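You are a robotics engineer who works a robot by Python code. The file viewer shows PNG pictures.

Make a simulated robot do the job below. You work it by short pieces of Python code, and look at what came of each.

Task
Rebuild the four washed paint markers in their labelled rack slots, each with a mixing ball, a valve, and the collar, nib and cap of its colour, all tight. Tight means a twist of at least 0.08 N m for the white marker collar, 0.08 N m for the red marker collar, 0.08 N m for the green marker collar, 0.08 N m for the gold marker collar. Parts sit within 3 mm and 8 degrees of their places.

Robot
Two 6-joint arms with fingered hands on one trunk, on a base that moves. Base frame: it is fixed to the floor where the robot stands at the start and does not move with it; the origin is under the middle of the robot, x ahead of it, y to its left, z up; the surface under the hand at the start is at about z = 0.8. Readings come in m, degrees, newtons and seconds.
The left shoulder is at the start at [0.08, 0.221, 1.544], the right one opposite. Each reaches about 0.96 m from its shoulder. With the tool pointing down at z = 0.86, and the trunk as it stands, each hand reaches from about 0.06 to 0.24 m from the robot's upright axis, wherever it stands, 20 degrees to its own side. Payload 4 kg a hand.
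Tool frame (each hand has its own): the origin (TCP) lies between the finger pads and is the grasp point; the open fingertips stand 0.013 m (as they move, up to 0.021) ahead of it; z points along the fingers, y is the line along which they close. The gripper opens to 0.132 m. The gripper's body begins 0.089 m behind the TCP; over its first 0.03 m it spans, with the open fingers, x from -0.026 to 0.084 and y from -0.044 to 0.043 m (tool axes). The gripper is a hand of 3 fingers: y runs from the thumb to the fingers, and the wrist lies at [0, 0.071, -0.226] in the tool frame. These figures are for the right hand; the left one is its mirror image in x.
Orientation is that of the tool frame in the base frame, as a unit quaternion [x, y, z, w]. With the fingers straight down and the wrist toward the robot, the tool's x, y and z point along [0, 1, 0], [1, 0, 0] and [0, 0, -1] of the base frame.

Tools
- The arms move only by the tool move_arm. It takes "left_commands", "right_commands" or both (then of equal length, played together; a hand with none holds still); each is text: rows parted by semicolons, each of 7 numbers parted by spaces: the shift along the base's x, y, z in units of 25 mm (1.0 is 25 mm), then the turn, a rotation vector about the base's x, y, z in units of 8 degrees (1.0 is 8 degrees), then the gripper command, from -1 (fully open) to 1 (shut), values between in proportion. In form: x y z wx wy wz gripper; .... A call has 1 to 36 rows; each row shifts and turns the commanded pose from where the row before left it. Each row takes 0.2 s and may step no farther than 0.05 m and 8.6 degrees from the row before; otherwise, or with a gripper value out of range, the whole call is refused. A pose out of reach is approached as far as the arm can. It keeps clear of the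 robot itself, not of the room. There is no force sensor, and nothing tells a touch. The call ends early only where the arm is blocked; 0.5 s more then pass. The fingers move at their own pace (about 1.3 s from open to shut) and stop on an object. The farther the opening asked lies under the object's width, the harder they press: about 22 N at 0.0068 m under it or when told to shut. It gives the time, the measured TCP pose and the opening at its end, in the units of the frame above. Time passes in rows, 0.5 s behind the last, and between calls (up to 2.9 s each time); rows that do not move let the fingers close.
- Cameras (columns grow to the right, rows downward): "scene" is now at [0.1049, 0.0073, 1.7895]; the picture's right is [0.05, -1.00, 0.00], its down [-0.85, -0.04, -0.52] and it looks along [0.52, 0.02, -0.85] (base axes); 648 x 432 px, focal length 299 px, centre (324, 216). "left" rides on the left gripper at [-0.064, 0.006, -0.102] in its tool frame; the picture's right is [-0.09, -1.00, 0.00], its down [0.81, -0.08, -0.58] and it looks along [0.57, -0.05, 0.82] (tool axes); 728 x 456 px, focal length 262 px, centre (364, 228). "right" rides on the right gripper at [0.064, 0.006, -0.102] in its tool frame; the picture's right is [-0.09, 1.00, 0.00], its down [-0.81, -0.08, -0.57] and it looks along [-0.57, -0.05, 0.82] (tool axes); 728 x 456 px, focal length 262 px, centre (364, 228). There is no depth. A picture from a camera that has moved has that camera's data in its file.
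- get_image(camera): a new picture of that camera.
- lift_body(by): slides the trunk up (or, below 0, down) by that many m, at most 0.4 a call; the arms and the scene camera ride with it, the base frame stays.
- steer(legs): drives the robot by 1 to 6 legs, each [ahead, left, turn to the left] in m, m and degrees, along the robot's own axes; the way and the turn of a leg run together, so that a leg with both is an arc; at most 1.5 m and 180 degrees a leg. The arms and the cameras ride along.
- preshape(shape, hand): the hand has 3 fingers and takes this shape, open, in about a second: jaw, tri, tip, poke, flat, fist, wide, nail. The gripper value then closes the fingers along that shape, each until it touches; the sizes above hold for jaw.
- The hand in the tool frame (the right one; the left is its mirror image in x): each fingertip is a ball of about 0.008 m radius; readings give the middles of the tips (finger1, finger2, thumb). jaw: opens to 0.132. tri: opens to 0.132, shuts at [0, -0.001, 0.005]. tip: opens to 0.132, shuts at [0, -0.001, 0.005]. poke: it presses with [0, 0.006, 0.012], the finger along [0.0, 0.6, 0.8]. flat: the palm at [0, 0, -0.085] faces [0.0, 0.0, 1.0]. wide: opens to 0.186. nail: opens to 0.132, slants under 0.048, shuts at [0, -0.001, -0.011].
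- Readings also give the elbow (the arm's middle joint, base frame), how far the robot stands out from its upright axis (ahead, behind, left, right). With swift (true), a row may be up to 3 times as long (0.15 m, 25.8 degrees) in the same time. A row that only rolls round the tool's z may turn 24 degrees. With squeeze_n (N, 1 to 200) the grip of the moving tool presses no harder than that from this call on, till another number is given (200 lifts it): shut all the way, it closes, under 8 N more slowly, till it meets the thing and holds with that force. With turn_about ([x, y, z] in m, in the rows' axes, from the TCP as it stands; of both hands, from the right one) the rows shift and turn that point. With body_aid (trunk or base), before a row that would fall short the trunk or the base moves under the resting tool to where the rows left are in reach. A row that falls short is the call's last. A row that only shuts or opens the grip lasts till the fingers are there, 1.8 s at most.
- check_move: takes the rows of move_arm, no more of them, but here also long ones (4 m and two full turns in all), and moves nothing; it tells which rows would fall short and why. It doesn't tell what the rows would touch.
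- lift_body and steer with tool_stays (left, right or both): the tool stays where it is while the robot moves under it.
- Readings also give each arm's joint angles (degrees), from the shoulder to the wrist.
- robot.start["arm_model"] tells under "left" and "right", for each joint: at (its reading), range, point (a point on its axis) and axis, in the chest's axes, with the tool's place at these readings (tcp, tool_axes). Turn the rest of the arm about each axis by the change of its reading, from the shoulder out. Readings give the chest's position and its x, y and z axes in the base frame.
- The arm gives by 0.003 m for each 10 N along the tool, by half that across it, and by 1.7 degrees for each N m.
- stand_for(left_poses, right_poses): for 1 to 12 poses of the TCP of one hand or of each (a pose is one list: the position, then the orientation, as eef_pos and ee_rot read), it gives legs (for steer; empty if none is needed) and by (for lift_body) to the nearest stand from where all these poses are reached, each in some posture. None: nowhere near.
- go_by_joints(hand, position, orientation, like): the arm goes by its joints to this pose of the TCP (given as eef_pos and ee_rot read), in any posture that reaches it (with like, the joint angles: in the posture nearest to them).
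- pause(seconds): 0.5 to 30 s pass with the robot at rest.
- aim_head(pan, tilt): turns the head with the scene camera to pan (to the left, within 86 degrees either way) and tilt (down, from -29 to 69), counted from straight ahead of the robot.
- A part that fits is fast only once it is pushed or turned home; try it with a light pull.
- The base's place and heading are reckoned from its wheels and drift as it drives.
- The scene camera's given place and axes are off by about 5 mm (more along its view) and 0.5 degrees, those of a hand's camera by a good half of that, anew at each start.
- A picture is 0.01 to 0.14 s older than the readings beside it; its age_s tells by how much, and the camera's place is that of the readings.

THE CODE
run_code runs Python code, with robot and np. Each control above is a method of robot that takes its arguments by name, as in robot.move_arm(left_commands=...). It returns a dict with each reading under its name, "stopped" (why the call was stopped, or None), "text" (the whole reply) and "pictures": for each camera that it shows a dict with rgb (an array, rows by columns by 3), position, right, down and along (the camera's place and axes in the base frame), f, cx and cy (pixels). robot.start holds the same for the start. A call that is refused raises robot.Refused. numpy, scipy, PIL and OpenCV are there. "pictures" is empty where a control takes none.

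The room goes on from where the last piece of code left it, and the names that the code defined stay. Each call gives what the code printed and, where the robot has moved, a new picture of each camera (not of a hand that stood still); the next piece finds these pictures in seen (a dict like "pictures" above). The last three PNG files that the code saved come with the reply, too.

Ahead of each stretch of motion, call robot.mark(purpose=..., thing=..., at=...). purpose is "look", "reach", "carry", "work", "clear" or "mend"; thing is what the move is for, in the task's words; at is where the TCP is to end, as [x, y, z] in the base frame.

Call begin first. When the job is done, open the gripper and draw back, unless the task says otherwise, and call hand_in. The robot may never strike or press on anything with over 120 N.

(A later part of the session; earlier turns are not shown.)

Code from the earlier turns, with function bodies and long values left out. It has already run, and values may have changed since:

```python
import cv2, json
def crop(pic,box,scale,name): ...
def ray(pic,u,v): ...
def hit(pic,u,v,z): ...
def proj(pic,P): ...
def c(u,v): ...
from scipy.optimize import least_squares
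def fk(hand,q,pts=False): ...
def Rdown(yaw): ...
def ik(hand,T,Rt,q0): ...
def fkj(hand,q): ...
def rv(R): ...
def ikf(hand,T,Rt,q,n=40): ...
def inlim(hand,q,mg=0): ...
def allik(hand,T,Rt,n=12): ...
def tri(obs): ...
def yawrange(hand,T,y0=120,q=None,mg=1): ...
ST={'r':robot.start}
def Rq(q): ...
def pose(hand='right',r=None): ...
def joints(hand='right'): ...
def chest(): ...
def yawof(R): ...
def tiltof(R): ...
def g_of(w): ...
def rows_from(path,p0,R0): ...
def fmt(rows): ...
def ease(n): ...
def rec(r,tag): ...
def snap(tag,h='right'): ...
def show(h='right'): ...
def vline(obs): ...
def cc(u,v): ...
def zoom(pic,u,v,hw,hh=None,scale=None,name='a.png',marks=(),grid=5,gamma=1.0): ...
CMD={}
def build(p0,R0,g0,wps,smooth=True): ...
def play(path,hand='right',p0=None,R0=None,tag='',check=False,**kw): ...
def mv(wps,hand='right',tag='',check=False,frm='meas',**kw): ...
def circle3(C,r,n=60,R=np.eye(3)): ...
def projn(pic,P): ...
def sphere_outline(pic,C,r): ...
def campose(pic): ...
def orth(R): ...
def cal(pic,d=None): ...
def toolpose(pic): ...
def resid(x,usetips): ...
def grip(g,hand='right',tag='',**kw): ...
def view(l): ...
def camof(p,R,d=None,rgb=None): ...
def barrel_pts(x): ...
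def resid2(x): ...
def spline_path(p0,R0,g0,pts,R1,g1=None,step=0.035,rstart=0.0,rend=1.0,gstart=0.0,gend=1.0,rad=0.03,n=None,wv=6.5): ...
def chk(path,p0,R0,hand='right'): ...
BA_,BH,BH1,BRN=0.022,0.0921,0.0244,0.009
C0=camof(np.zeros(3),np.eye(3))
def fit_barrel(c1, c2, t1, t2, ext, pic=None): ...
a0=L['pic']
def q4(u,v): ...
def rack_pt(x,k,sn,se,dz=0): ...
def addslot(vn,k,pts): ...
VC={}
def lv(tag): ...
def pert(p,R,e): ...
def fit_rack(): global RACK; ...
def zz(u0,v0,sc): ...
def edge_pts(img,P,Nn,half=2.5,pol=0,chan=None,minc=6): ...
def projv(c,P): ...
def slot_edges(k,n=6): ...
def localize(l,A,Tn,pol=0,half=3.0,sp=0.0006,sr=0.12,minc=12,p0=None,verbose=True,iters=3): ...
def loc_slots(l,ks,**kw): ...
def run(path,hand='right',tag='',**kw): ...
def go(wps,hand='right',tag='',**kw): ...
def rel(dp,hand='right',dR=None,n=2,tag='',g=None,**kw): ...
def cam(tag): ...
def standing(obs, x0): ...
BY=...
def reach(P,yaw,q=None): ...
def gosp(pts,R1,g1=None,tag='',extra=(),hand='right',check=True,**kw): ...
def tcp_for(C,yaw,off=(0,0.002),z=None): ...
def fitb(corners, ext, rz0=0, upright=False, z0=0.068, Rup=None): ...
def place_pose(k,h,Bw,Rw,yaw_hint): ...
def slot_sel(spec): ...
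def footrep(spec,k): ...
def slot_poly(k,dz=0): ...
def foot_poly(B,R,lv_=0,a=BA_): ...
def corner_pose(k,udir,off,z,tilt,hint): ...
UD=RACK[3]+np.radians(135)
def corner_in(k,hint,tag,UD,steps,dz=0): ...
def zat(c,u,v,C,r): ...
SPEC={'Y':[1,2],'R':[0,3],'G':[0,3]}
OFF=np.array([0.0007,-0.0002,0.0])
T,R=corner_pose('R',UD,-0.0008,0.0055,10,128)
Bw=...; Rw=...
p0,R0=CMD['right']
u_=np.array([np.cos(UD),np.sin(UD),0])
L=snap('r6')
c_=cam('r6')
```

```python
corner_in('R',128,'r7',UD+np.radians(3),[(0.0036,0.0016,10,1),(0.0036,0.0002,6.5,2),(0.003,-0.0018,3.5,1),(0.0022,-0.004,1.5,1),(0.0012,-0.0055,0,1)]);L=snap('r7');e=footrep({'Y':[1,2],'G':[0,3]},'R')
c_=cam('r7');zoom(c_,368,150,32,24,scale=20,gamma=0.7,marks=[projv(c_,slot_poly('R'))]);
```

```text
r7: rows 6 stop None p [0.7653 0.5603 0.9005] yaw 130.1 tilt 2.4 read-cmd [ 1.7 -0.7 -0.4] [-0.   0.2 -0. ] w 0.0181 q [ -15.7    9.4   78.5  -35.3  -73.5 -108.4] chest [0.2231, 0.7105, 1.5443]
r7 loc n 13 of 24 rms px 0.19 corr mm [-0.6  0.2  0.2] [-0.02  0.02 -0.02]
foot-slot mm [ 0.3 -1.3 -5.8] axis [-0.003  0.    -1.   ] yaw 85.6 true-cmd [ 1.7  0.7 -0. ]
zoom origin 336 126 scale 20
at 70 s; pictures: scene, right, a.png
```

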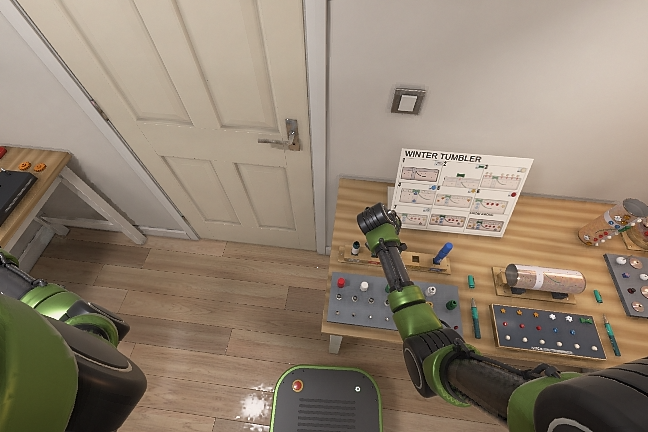

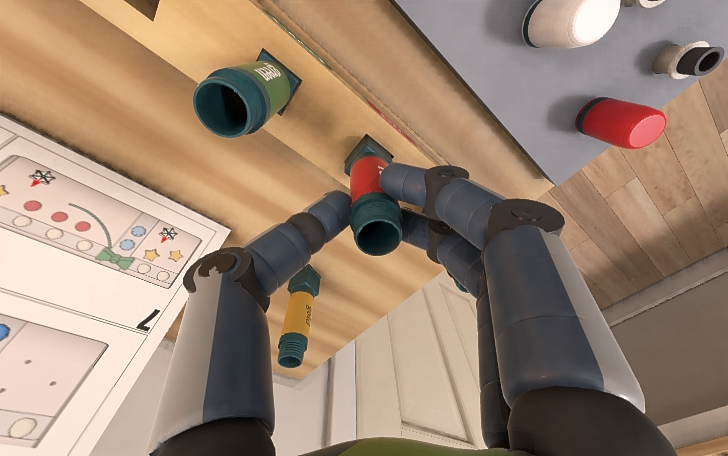

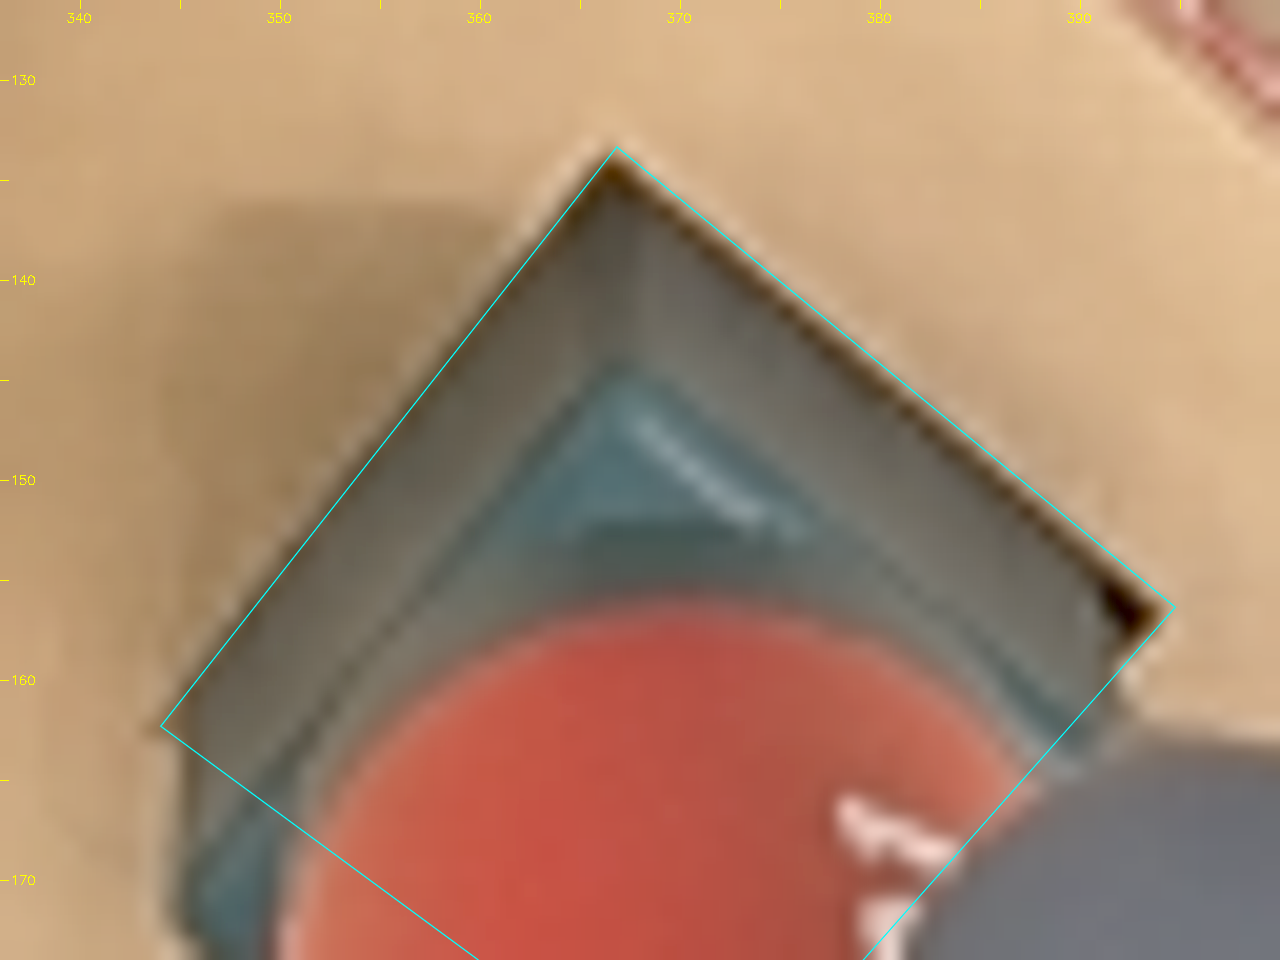

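```python
rel([-0.0002,0.0009,-0.0172],n=4,tag='r8');L=snap('r8');e=footrep({'Y':[1,2],'G':[0,3]},'R')
c_=cam('r8');zoom(c_,372,195,72,72,scale=7,gamma=0.7,marks=[projv(c_,slot_poly('R'))]);
def reach2(P,yaw,dz):
    cp,cR=chest();q,ok=ikf('right',cR.T@(np.array(P)-cp-[0,0,dz]),cR.T@Rdown(yaw),[-14,35,40,-40,-60,-100]);return (q.round(0).tolist(),ok and inlim('right',q))
for dz in(-0.04,-0.06,-0.08):
    print(dz,[reach2([BY[0],BY[1],0.875],y,dz) for y in(108,115,122)])
```

```text
r8: rows 4 stop None p [0.7643 0.5619 0.8854] yaw 130.2 tilt 2.4 read-cmd [0.9 0.  1.7] [-0.   0.2  0.1] w 0.0181 q [ -15.8    9.9   75.1  -35.9  -71.2 -106.6] chest [0.2226, 0.7105, 1.5444]
r8 loc n 12 of 24 rms px 0.41 corr mm [-0.2  0.2  0.1] [-0.    0.01 -0.05]
foot-slot mm [ -0.2  -0.6 -21.6] axis [-0.002 -0.    -1.   ] yaw 85.7 true-cmd [1.4 0.5 1.4]
zoom origin 300 123 scale 7
-0.04 [([-16.0, 43.0, 28.0, -41.0, -75.0, -80.0], False), ([-16.0, 55.0, 2.0, -47.0, -60.0, -74.0], False), ([-16.0, 50.0, 12.0, -46.0, -59.0, -82.0], False)]
-0.06 [([-16.0, 50.0, 17.0, -42.0, -71.0, -76.0], False), ([-16.0, 47.0, 22.0, -43.0, -69.0, -83.0], True), ([-16.0, 42.0, 31.0, -42.0, -67.0, -91.0], True)]
-0.08 [([-16.0, 46.0, 27.0, -41.0, -76.0, -81.0], True), ([-16.0, 43.0, 34.0, -41.0, -74.0, -88.0], True), ([-16.0, 40.0, 40.0, -41.0, -72.0, -95.0], True)]
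at 71 s; pictures: scene, right, a.png
```

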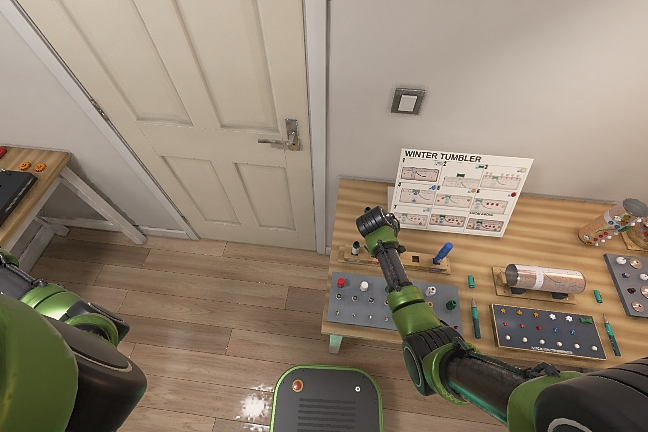

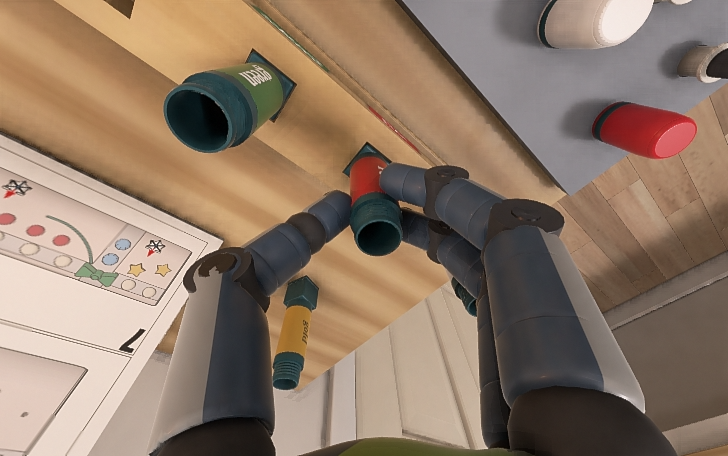

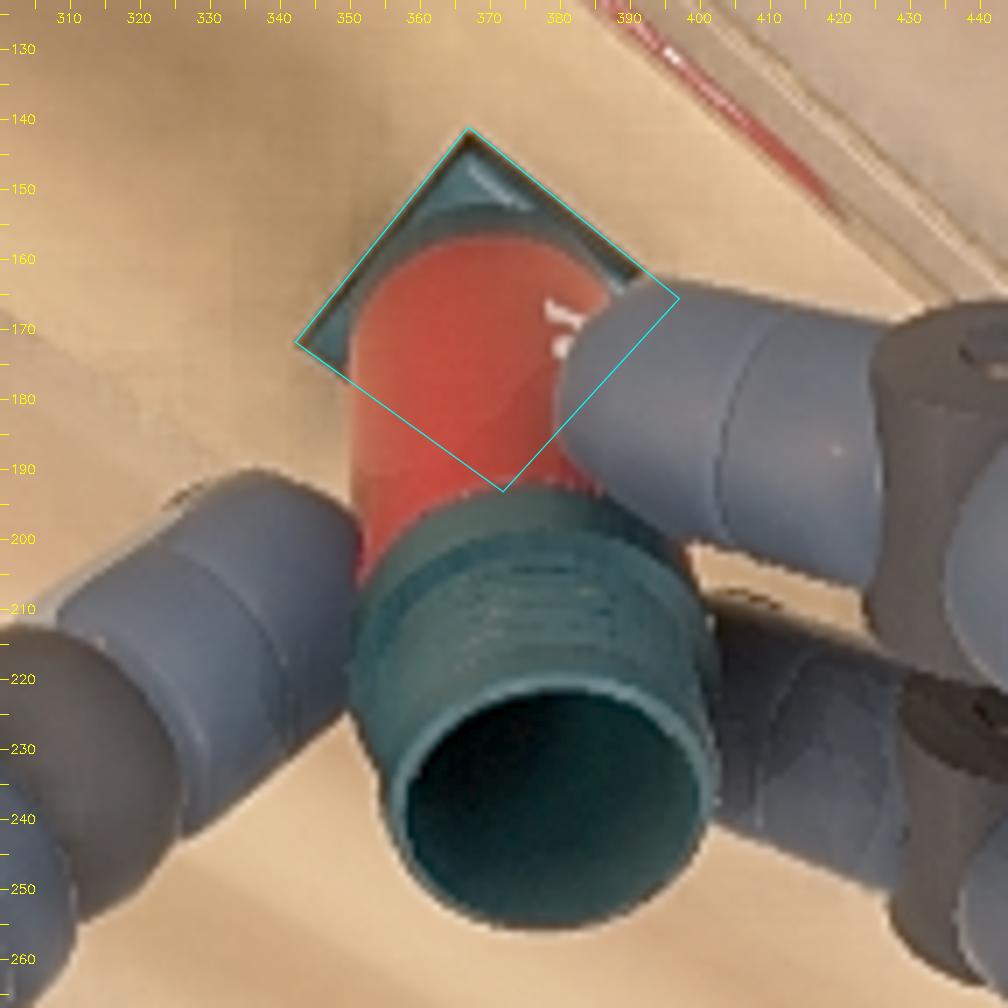

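```python
p,R=CMD['right']
robot.mark(purpose='clear',thing='red marker barrel',at=[0.764,0.563,0.935])
go([dict(g=g_of(0.044),n=2,gnow=True)],tag='r9')
T=tcp_for(BY,112,off=(0,0.003),z=0.985)-[0.0007,0,0]
robot.mark(purpose='reach',thing='gold marker barrel',at=[0.912,0.59,0.875])
gosp([p+[0,0,0.06],T],Rdown(112),tag='y0',step=0.024,rstart=0.2,rad=0.02);L=snap('y0')
c_=cam('y0');print(projv(c_,[[BY[0],BY[1],BY[2]+BH]]))
r=robot.lift_body(by=-0.08);ST['r']=r;show();L=snap('y1')
c_=cam('y1');zoom(c_,372,185,72,72,scale=7,gamma=0.7,marks=[projv(c_,circle3([BY[0],BY[1],BY[2]+BH],0.0092))]);
```

```text
r9: rows 2 stop None p [0.7649 0.5616 0.8838] yaw 130.2 tilt 2.4 read-cmd [ 1.5 -0.3  0.1] [-0.   0.2  0.1] w 0.0431 q [ -15.8    9.9   75.   -35.9  -71.1 -106.5] chest [0.2228, 0.7104, 1.5443]
y0: rows 9 stop None p [0.9136 0.5898 0.9847] yaw 112.1 tilt 0.1 read-cmd [ 2.   0.6 -0.3] [-0.   0.1  0.1] w 0.0432 q [-15.9  40.   44.8 -40.1 -81.9 -91.3] chest [0.2244, 0.7097, 1.5435]
[[371.88809312 144.62962584]]
t 76.7 stop None p [0.913  0.5889 0.9053] yaw 112.1 tilt 0.00 w 0.0432 q [-15.9  40.   44.7 -40.1 -81.8 -91.2] chest [0.2255, 0.71, 1.4649]
zoom origin 300 113 scale 7
at 77 s; pictures: scene, right, left, a.png
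```

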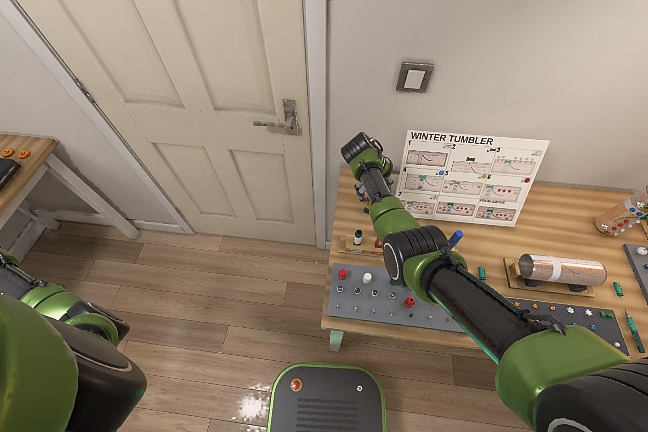

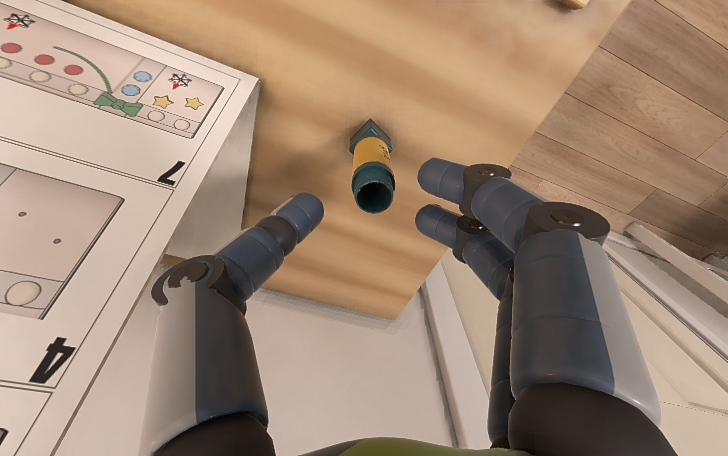

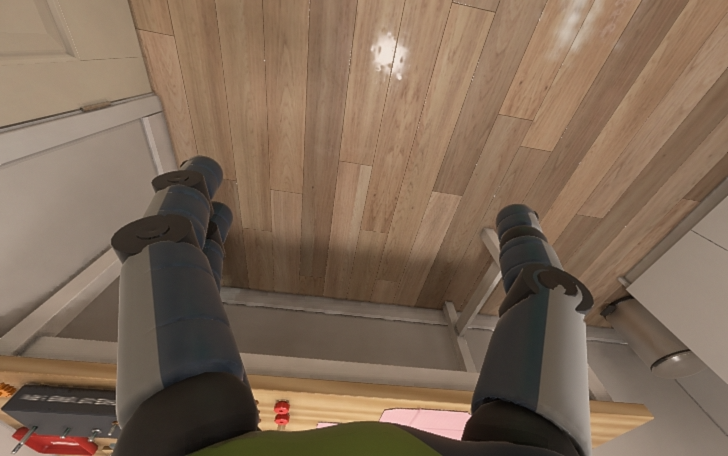

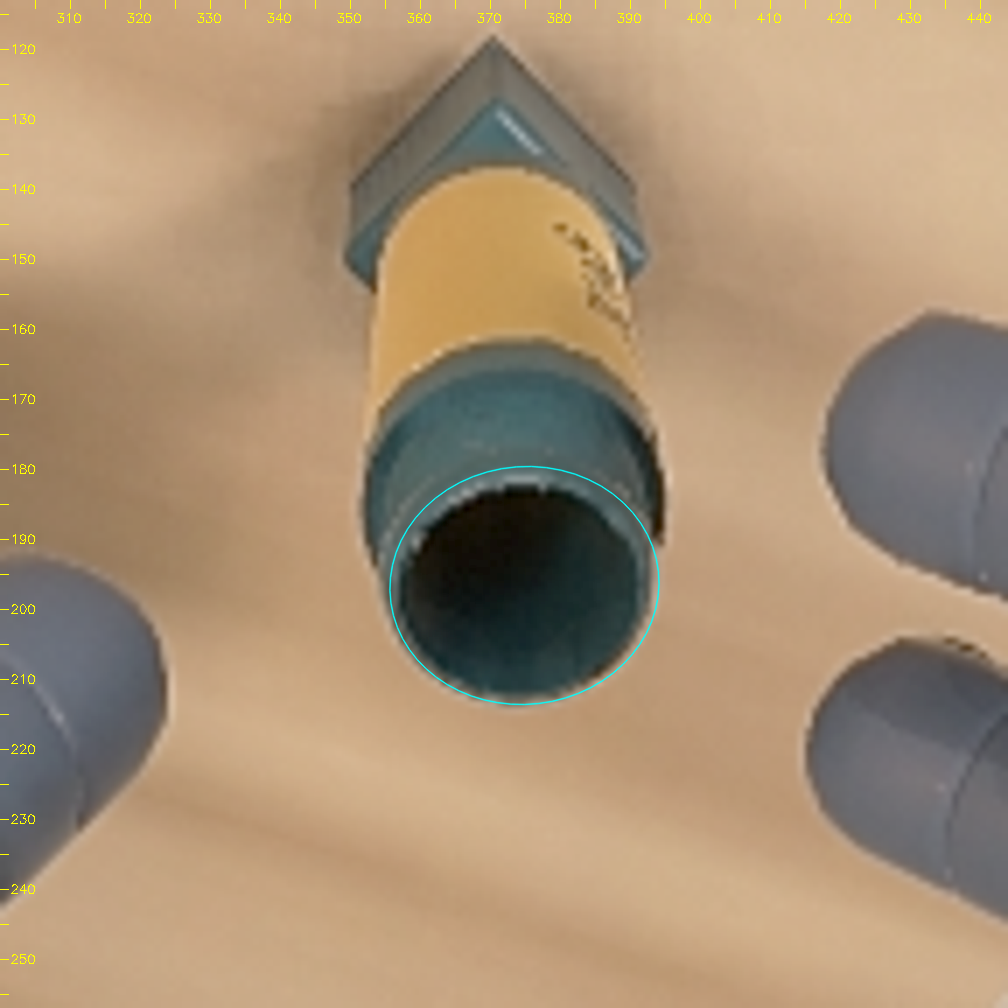

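```python
p,R=view(L);CMD['right']=(p.copy(),CMD['right'][1])
B_,R_=fitb([(1,1,0,370.3,117.8),(1,1,1,371,127.2),(1,-1,0,350.2,139.7),(1,-1,1,349,150),(-1,1,0,391,139.8),(-1,1,1,393,150)],(355,393.6,180,214),rz0=-45,z0=0.1,Rup=R)
p,R=CMD['right'];d=R@np.array([B_[0],B_[1]-0.0025,0]);d[2]=0.875-p[2]
go([dict(p=p+d,n=3),dict(n=1),dict(g=g_of(0.013),n=1)],tag='y2',squeeze_n=15);L=snap('y2');print(L['tips'])
zoom(L['pic'],372,195,72,72,scale=7,gamma=0.7);
```

```text
foot [  1.2   2.3 101.7] rot [ -0.   0. -40.] top [1.2 2.3 9.6] cost 2.8
y2: rows 5 stop None p [0.9123 0.5899 0.8749] yaw 112.1 tilt 0.1 read-cmd [-0.   0.4 -0.1] [-0.   0.1  0.1] w 0.017 q [-15.9  42.3  35.2 -41.  -76.4 -86.5] chest [0.2254, 0.71, 1.465]
[[ 0.0123  0.0143  0.005 ]
 [-0.0117  0.0161  0.0053]
 [-0.0009 -0.0149  0.0025]]
zoom origin 300 123 scale 7
at 79 s; pictures: scene, right, a.png
```

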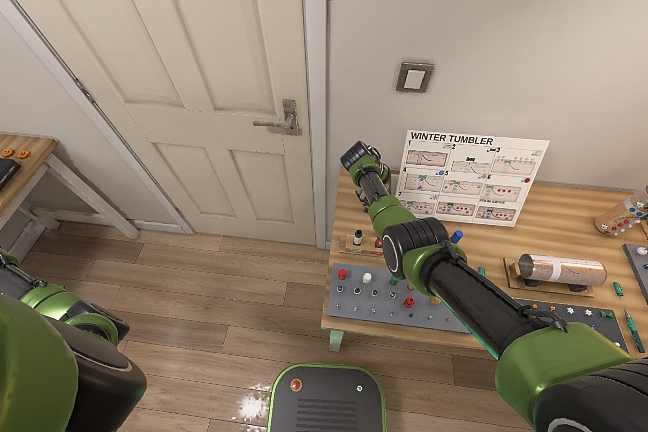

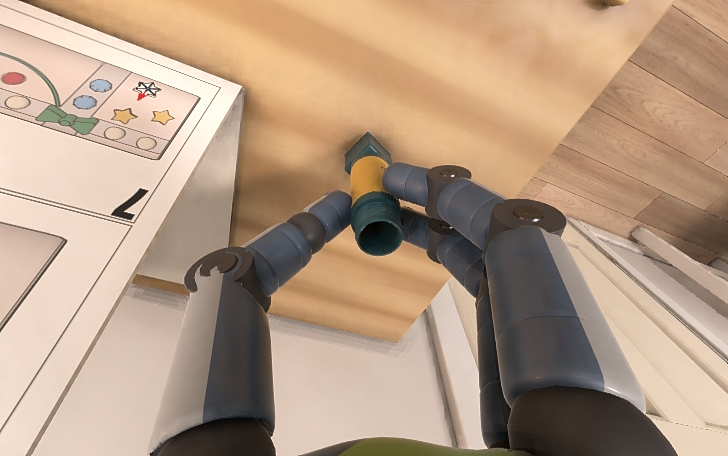

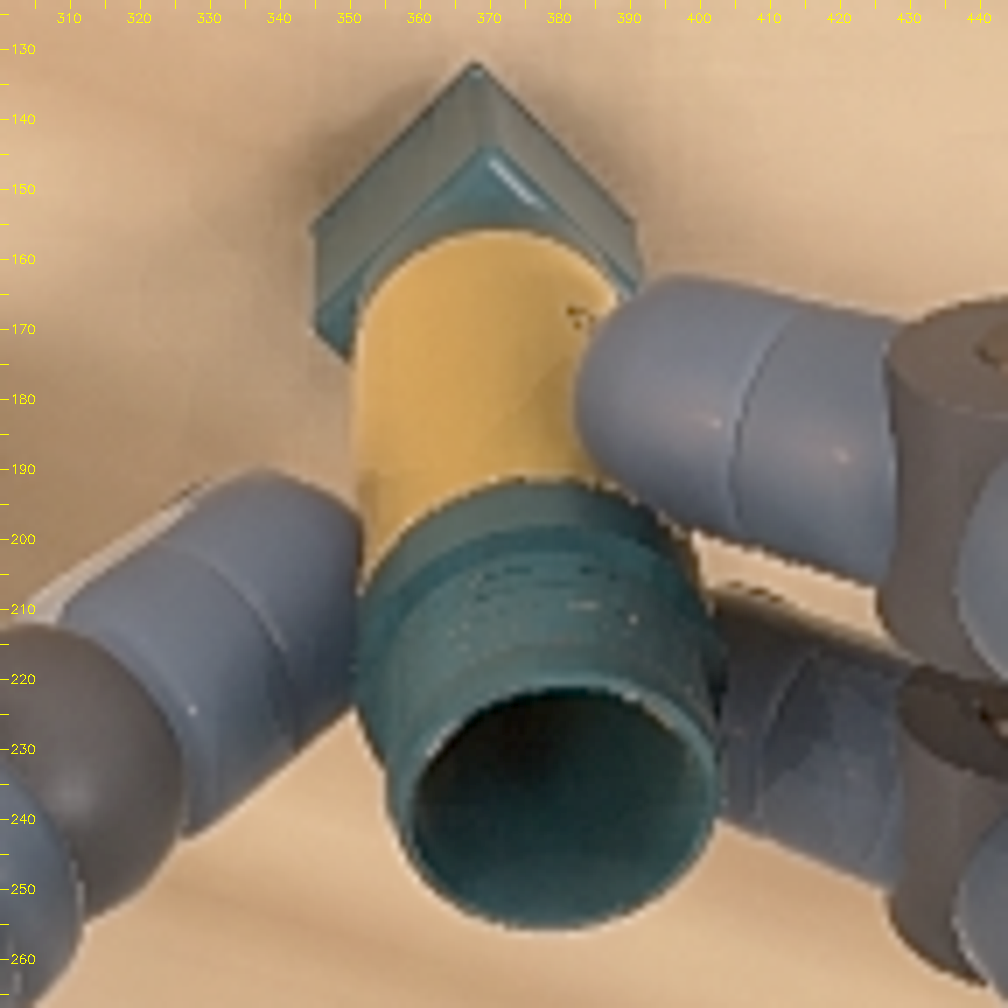

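```python
def fitb(corners,ext,rz0=0,z0=0.068,Rup=None,zs=None):
    def model(x):
        B=x[:3];R=cv2.Rodrigues(np.r_[x[3:5],0.])[0]@cv2.Rodrigues(np.array([0,0,x[5]]))[0]
        return B,R
    def f(x):
        B,R=model(x);res=[]
        for sx,sy,lv_,u,v in corners: res+=list((proj(C0,B+R@[sx*BA_/2,sy*BA_/2,-BH1*lv_])-[u,v])/0.5)
        rim=projv(C0,circle3(B+R@[0,0,-BH],x[6],120,R))
        res+=list((np.array([rim[:,0].min(),rim[:,0].max(),rim[:,1].min(),rim[:,1].max()])-ext)/0.4)
        res.append((x[6]-0.0092)/0.0001)
        if Rup is not None: res+=list((Rup@R[:,2])[:2]/0.002)
        if zs: res.append((x[2]-z0)/zs)
        return np.array(res)
    so=least_squares(f,[0,0,z0,0,0,np.radians(rz0),0.0092],x_scale=0.001);B,R=model(so.x)
    print('foot',(B*1000).round(1),'rot',np.degrees(so.x[3:6]).round(1),'top',((B+R@[0,0,-BH])*1000).round(1),'cost',round(so.cost,1))
    return B,R
print(view(L)[0])
Bw,Rw=fitb([(1,1,0,368,131.7),(1,1,1,369.5,143.5),(1,-1,0,344.5,155.5),(1,-1,1,345,169.5),(-1,1,0,391,155.3)],(355.5,403,219,256.3),rz0=-40,z0=0.0725,zs=0.0003)
OFF=np.array([0.0003,0.0,0.0003])
T,Rt=corner_pose('Y',UD,-0.0015,0.007,9,135);T=T-OFF
p,R=CMD['right']
robot.mark(purpose='carry',thing='gold marker barrel',at=[0.753,0.4255,0.885])
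gosp([p+[0,0,0.07],[0.825,0.545,0.95],[0.80,0.455,0.95],T+[0.004,0.004,0.028],T],Rt,tag='y3',step=0.02,rstart=0.15,rend=0.9,rad=0.025);L=snap('y3');print(L['tips'])
e=footrep({'B':[0,1,2],'Y':[0,3]},'Y')
c_=cam('y3');zoom(c_,372,192,72,72,scale=8,gamma=0.7,marks=[projv(c_,slot_poly('Y')),projv(C0,foot_poly(Bw,Rw))]);
```

```text
[0.91314248 0.58983631 0.87516075]
foot [-0.3 -0.  72.4] rot [  2.    0.6 -39.8] top [ -1.2   3.1 -19.6] cost 5.0
y3: rows 17 stop None p [0.7475 0.4155 0.9133] yaw 136.0 tilt 9.2 read-cmd [ 0.8 -1.2  0.6] [-0.2  0.3 -0.1] w 0.0166 q [   8.2   -0.5  104.8  -16.6  -68.2 -139.5] chest [0.223, 0.7097, 1.4651]
[[ 0.0119  0.0136  0.0039]
 [-0.0113  0.016   0.0035]
 [-0.0009 -0.0149  0.0025]]
y3 loc n 29 of 30 rms px 0.66 corr mm [-1.1 -0.4  0.2] [-0.02  0.02 -0.02]
foot-slot mm [-0.3 -0.2  7.4] axis [ 0.114  0.1   -0.988] yaw 85.3 true-cmd [-0.8 -1.   0.7]
zoom origin 300 120 scale 8
at 83 s; pictures: scene, right, a.png
```

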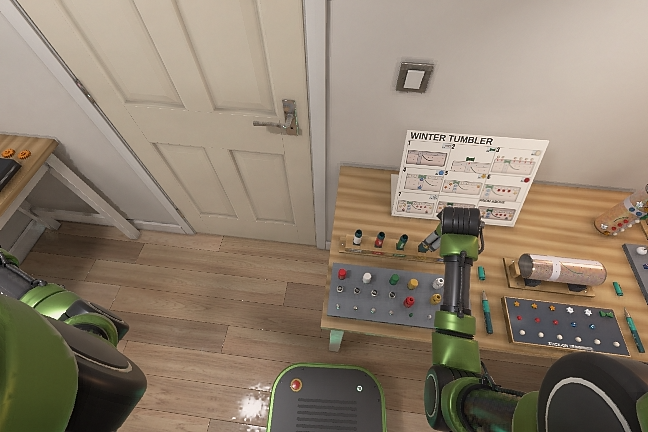

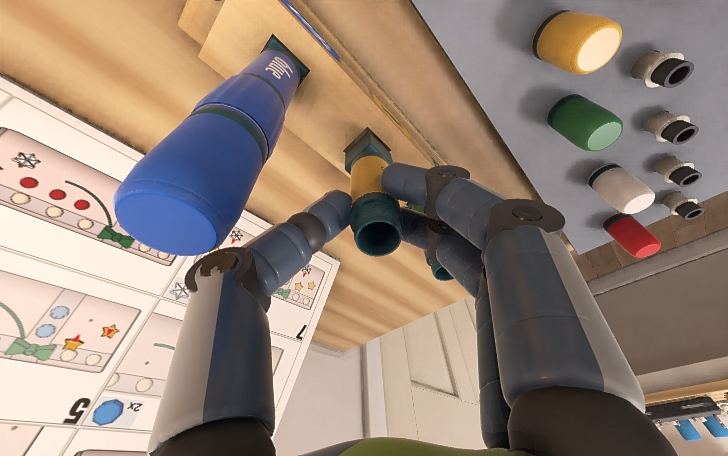

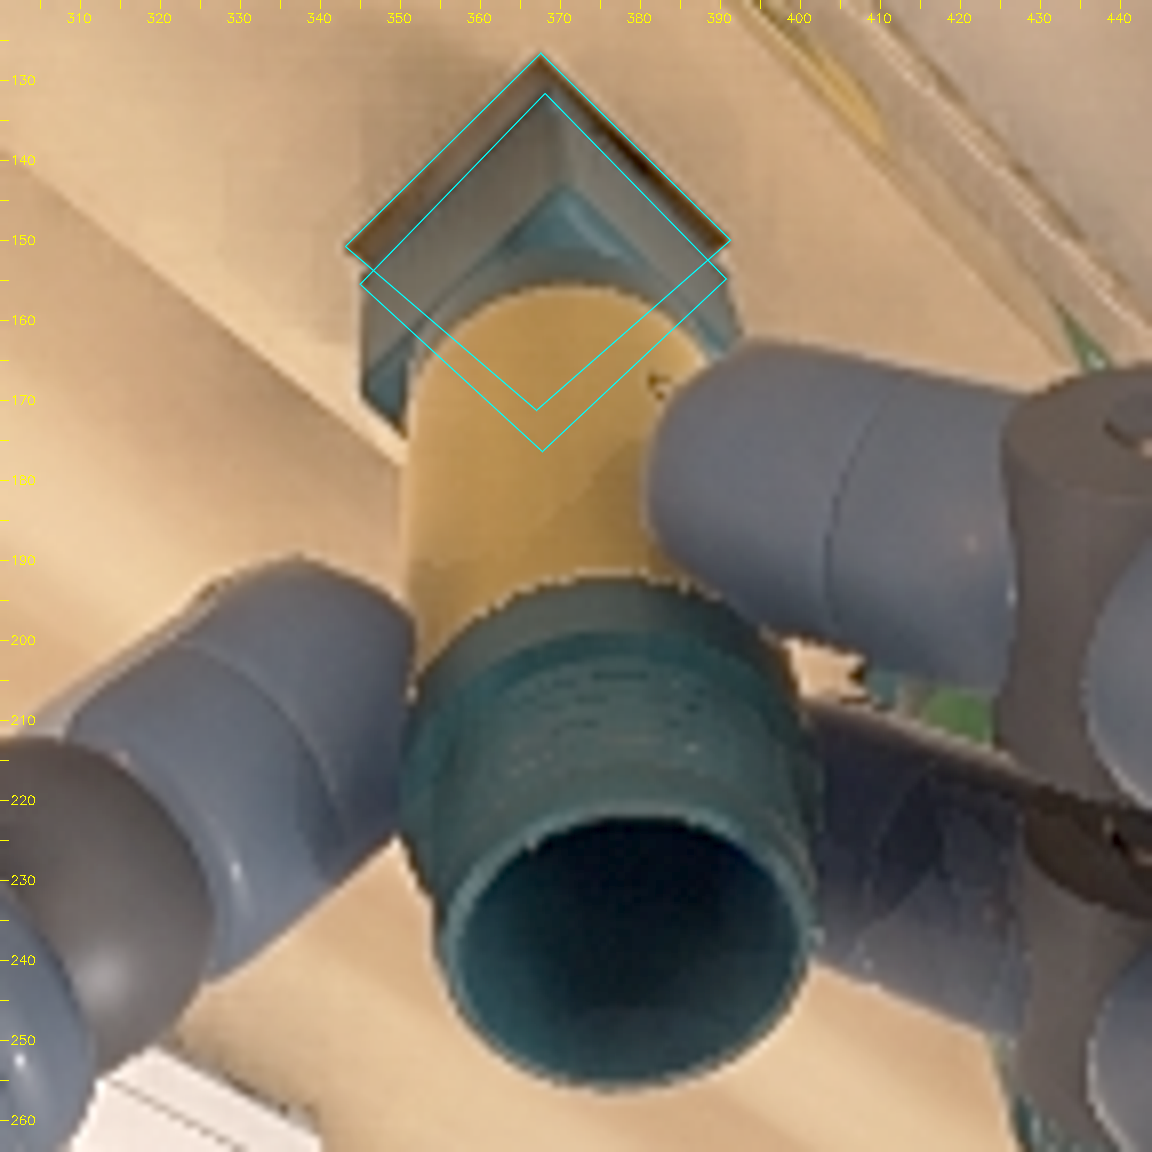

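```python
Bw,Rw=fitb([(1,1,0,368.5,131),(1,1,1,370,143),(1,-1,0,344.8,154.8),(1,-1,1,345,169),(-1,1,0,391,155)],(354.5,402.2,220.3,256.8),rz0=-40,z0=0.0725,zs=0.0003)
e=footrep({'B':[0,3],'Y':[0,3]},'Y')
corner_in('Y',135,'y4',UD,[(-0.0013,0.0015,9,3),(0.0026,0.0012,9,2)]);L=snap('y4');e=footrep({'B':[0,3],'Y':[0,3]},'Y')
c_=cam('y4');zoom(c_,368,150,32,24,scale=20,gamma=0.7,marks=[projv(c_,slot_poly('Y')),projv(C0,foot_poly(Bw,Rw))]);
```

```text
foot [ 0.2  0.1 72.4] rot [  1.6   1.1 -39.2] top [ -1.6   2.8 -19.6] cost 5.3
y3 loc n 22 of 24 rms px 0.34 corr mm [-1.  -0.1 -0.4] [ 0.01  0.03 -0.03]
foot-slot mm [-0.6 -0.   6.7] axis [ 0.103  0.098 -0.99 ] yaw 84.7 true-cmd [-0.7 -0.7  0.2]
y4: rows 5 stop None p [0.7449 0.4136 0.9077] yaw 136.4 tilt 9.9 read-cmd [ 0.6 -1.2  0.7] [-0.3  0.  -0.3] w 0.0166 q [   8.5   -1.3  104.6  -16.3  -66.1 -139.7] chest [0.2229, 0.7097, 1.4651]
y4 loc n 23 of 24 rms px 0.31 corr mm [ 0.2  0.8 -0. ] [ 0.03 -0.01 -0.  ]
foot-slot mm [-0.5 -1.1  1.2] axis [ 0.118  0.098 -0.988] yaw 85.1 true-cmd [0.8 0.1 0.2]
zoom origin 336 126 scale 20
at 84 s; pictures: scene, right, a.png
```

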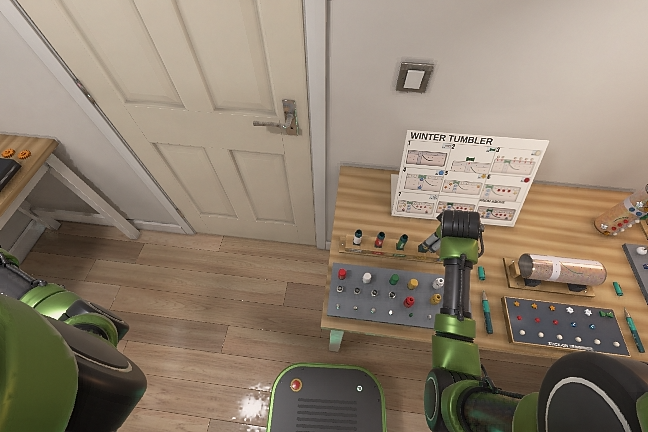

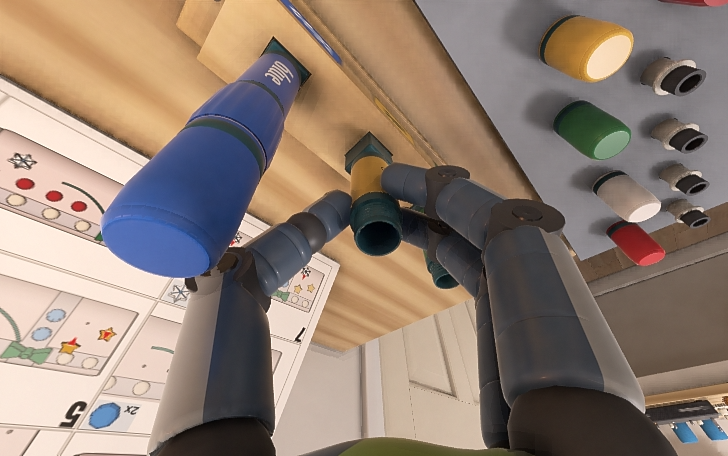

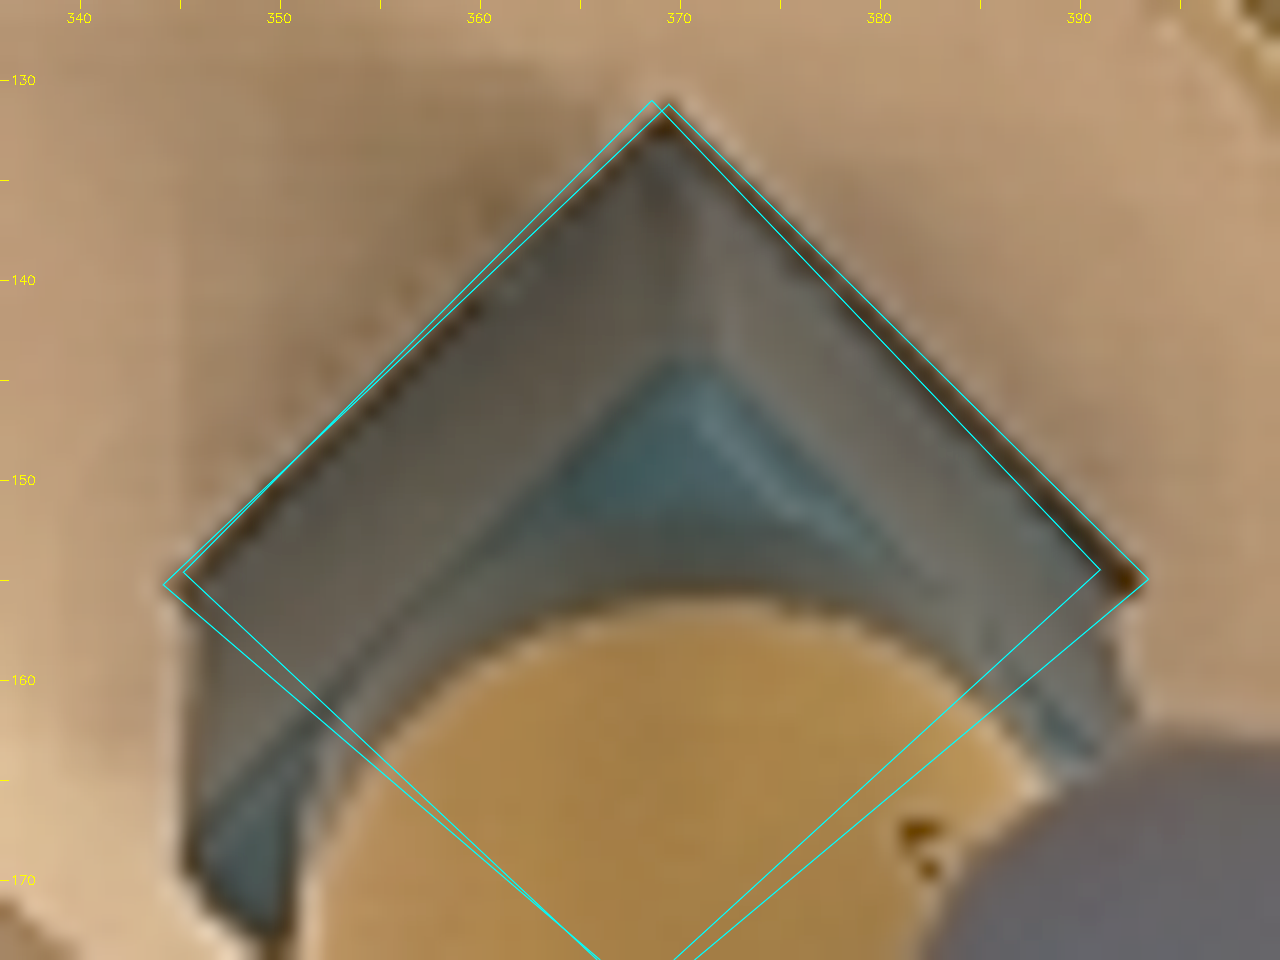

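```python
corner_in('Y',135,'y5',UD-np.radians(4),[(0.0032,0.0011,9,1),(0.0032,-0.0003,6,2),(0.0028,-0.002,3.3,1),(0.002,-0.004,1.5,1),(0.001,-0.0055,0,1)]);L=snap('y5');e=footrep({'B':[0,3],'Y':[0,3]},'Y')
if e[2]<-0.004:
    rel([-e[0]*0.7,-e[1]*0.7,-0.0225-e[2]],n=4,tag='y6');L=snap('y6');e=footrep({'B':[0,3],'Y':[0,3]},'Y')
c_=cam(L['tag']);zoom(c_,372,192,72,72,scale=7,gamma=0.7,marks=[projv(c_,slot_poly('Y'))]);
```

```text
y5: rows 6 stop None p [0.7524 0.4219 0.9014] yaw 136.2 tilt 2.0 read-cmd [-0.1 -0.5  0.1] [-0.   0.1 -0.3] w 0.0169 q [   3.6    3.3   99.1  -24.1  -72.3 -138.3] chest [0.2235, 0.7098, 1.4651]
y5 loc n 20 of 24 rms px 0.07 corr mm [-0.4 -0.4  0.1] [-0.02  0.02 -0.02]
foot-slot mm [-1.6 -1.6 -5.9] axis [-0.001 -0.001 -1.   ] yaw 85.4 true-cmd [ 0.1 -0.8 -0.2]
y6: rows 4 stop None p [0.7548 0.4226 0.8848] yaw 136.3 tilt 2.0 read-cmd [ 1.2 -0.9  0.1] [-0.   0.1 -0.2] w 0.0169 q [   3.3    3.3   96.5  -24.7  -69.9 -136.8] chest [0.2232, 0.7097, 1.4651]
y6 loc n 19 of 24 rms px 0.1 corr mm [-0.4  0.2  0.3] [-0.    0.01  0.  ]
foot-slot mm [ -0.5   0.3 -22. ] axis [-0.002 -0.001 -1.   ] yaw 85.4 true-cmd [0.2 0.  0.3]
zoom origin 300 120 scale 7
at 87 s; pictures: scene, right, a.png
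```

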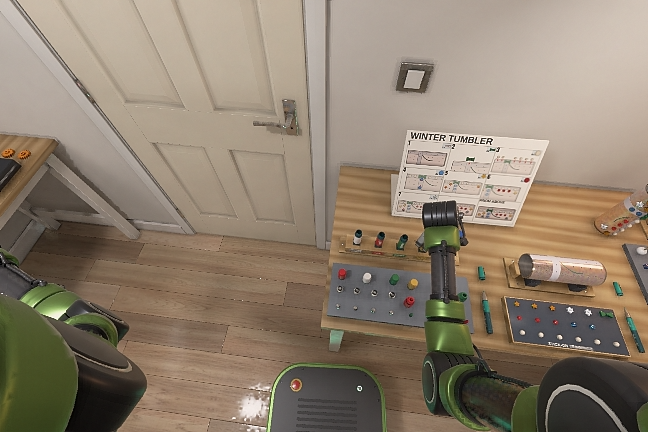

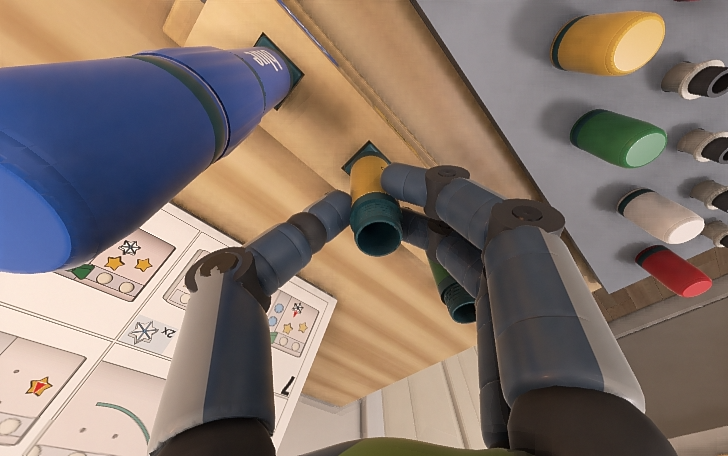

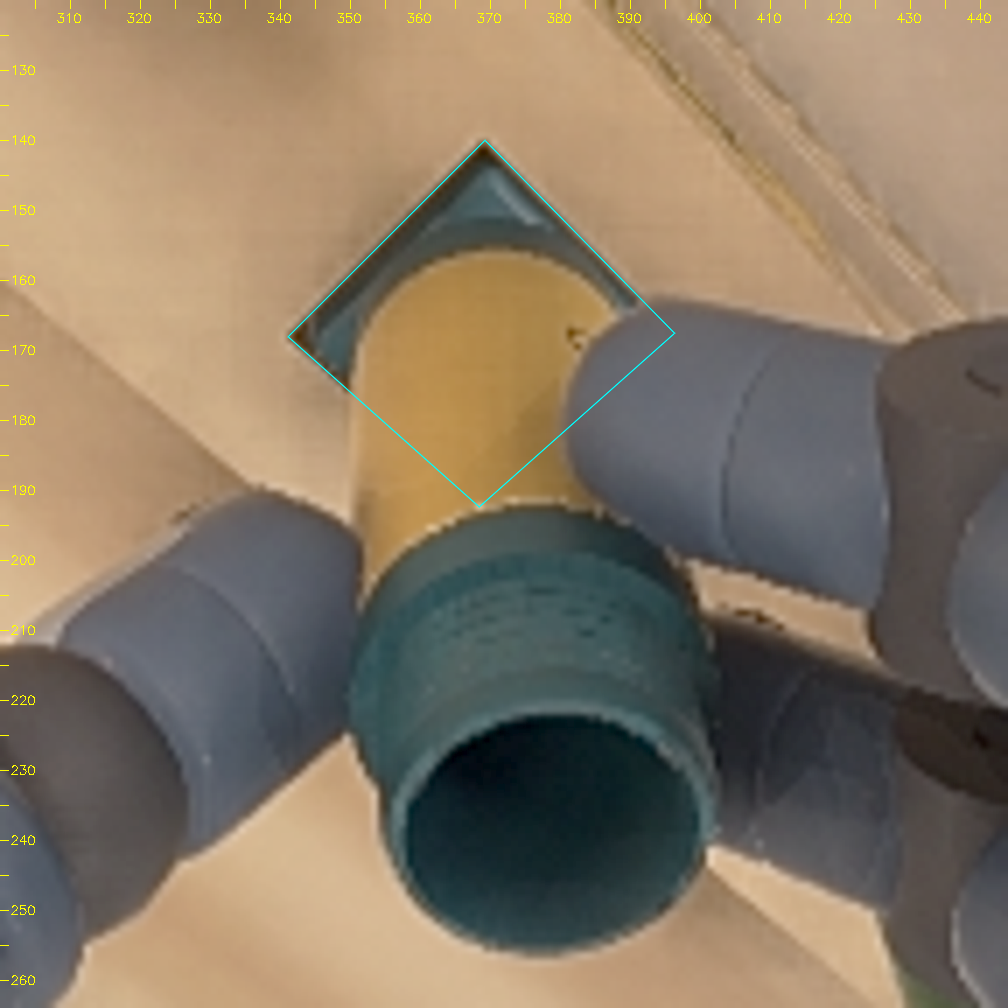

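```python
cs0=camof(*VC['s0'],rgb=a0['rgb'])
zoom(cam('y3'),630,130,98,130,scale=5,gamma=0.8,grid=10,name='a.png');
zoom(cam('g3'),640,100,88,100,scale=6,gamma=0.8,grid=10,name='b.png');
zoom(cs0,640,70,88,50,scale=8,gamma=0.8,grid=10,name='c.png');
```

```text
zoom origin 532 0 scale 5
zoom origin 552 0 scale 6
zoom origin 552 20 scale 8
at 87 s; pictures: a.png, b.png, c.png
```

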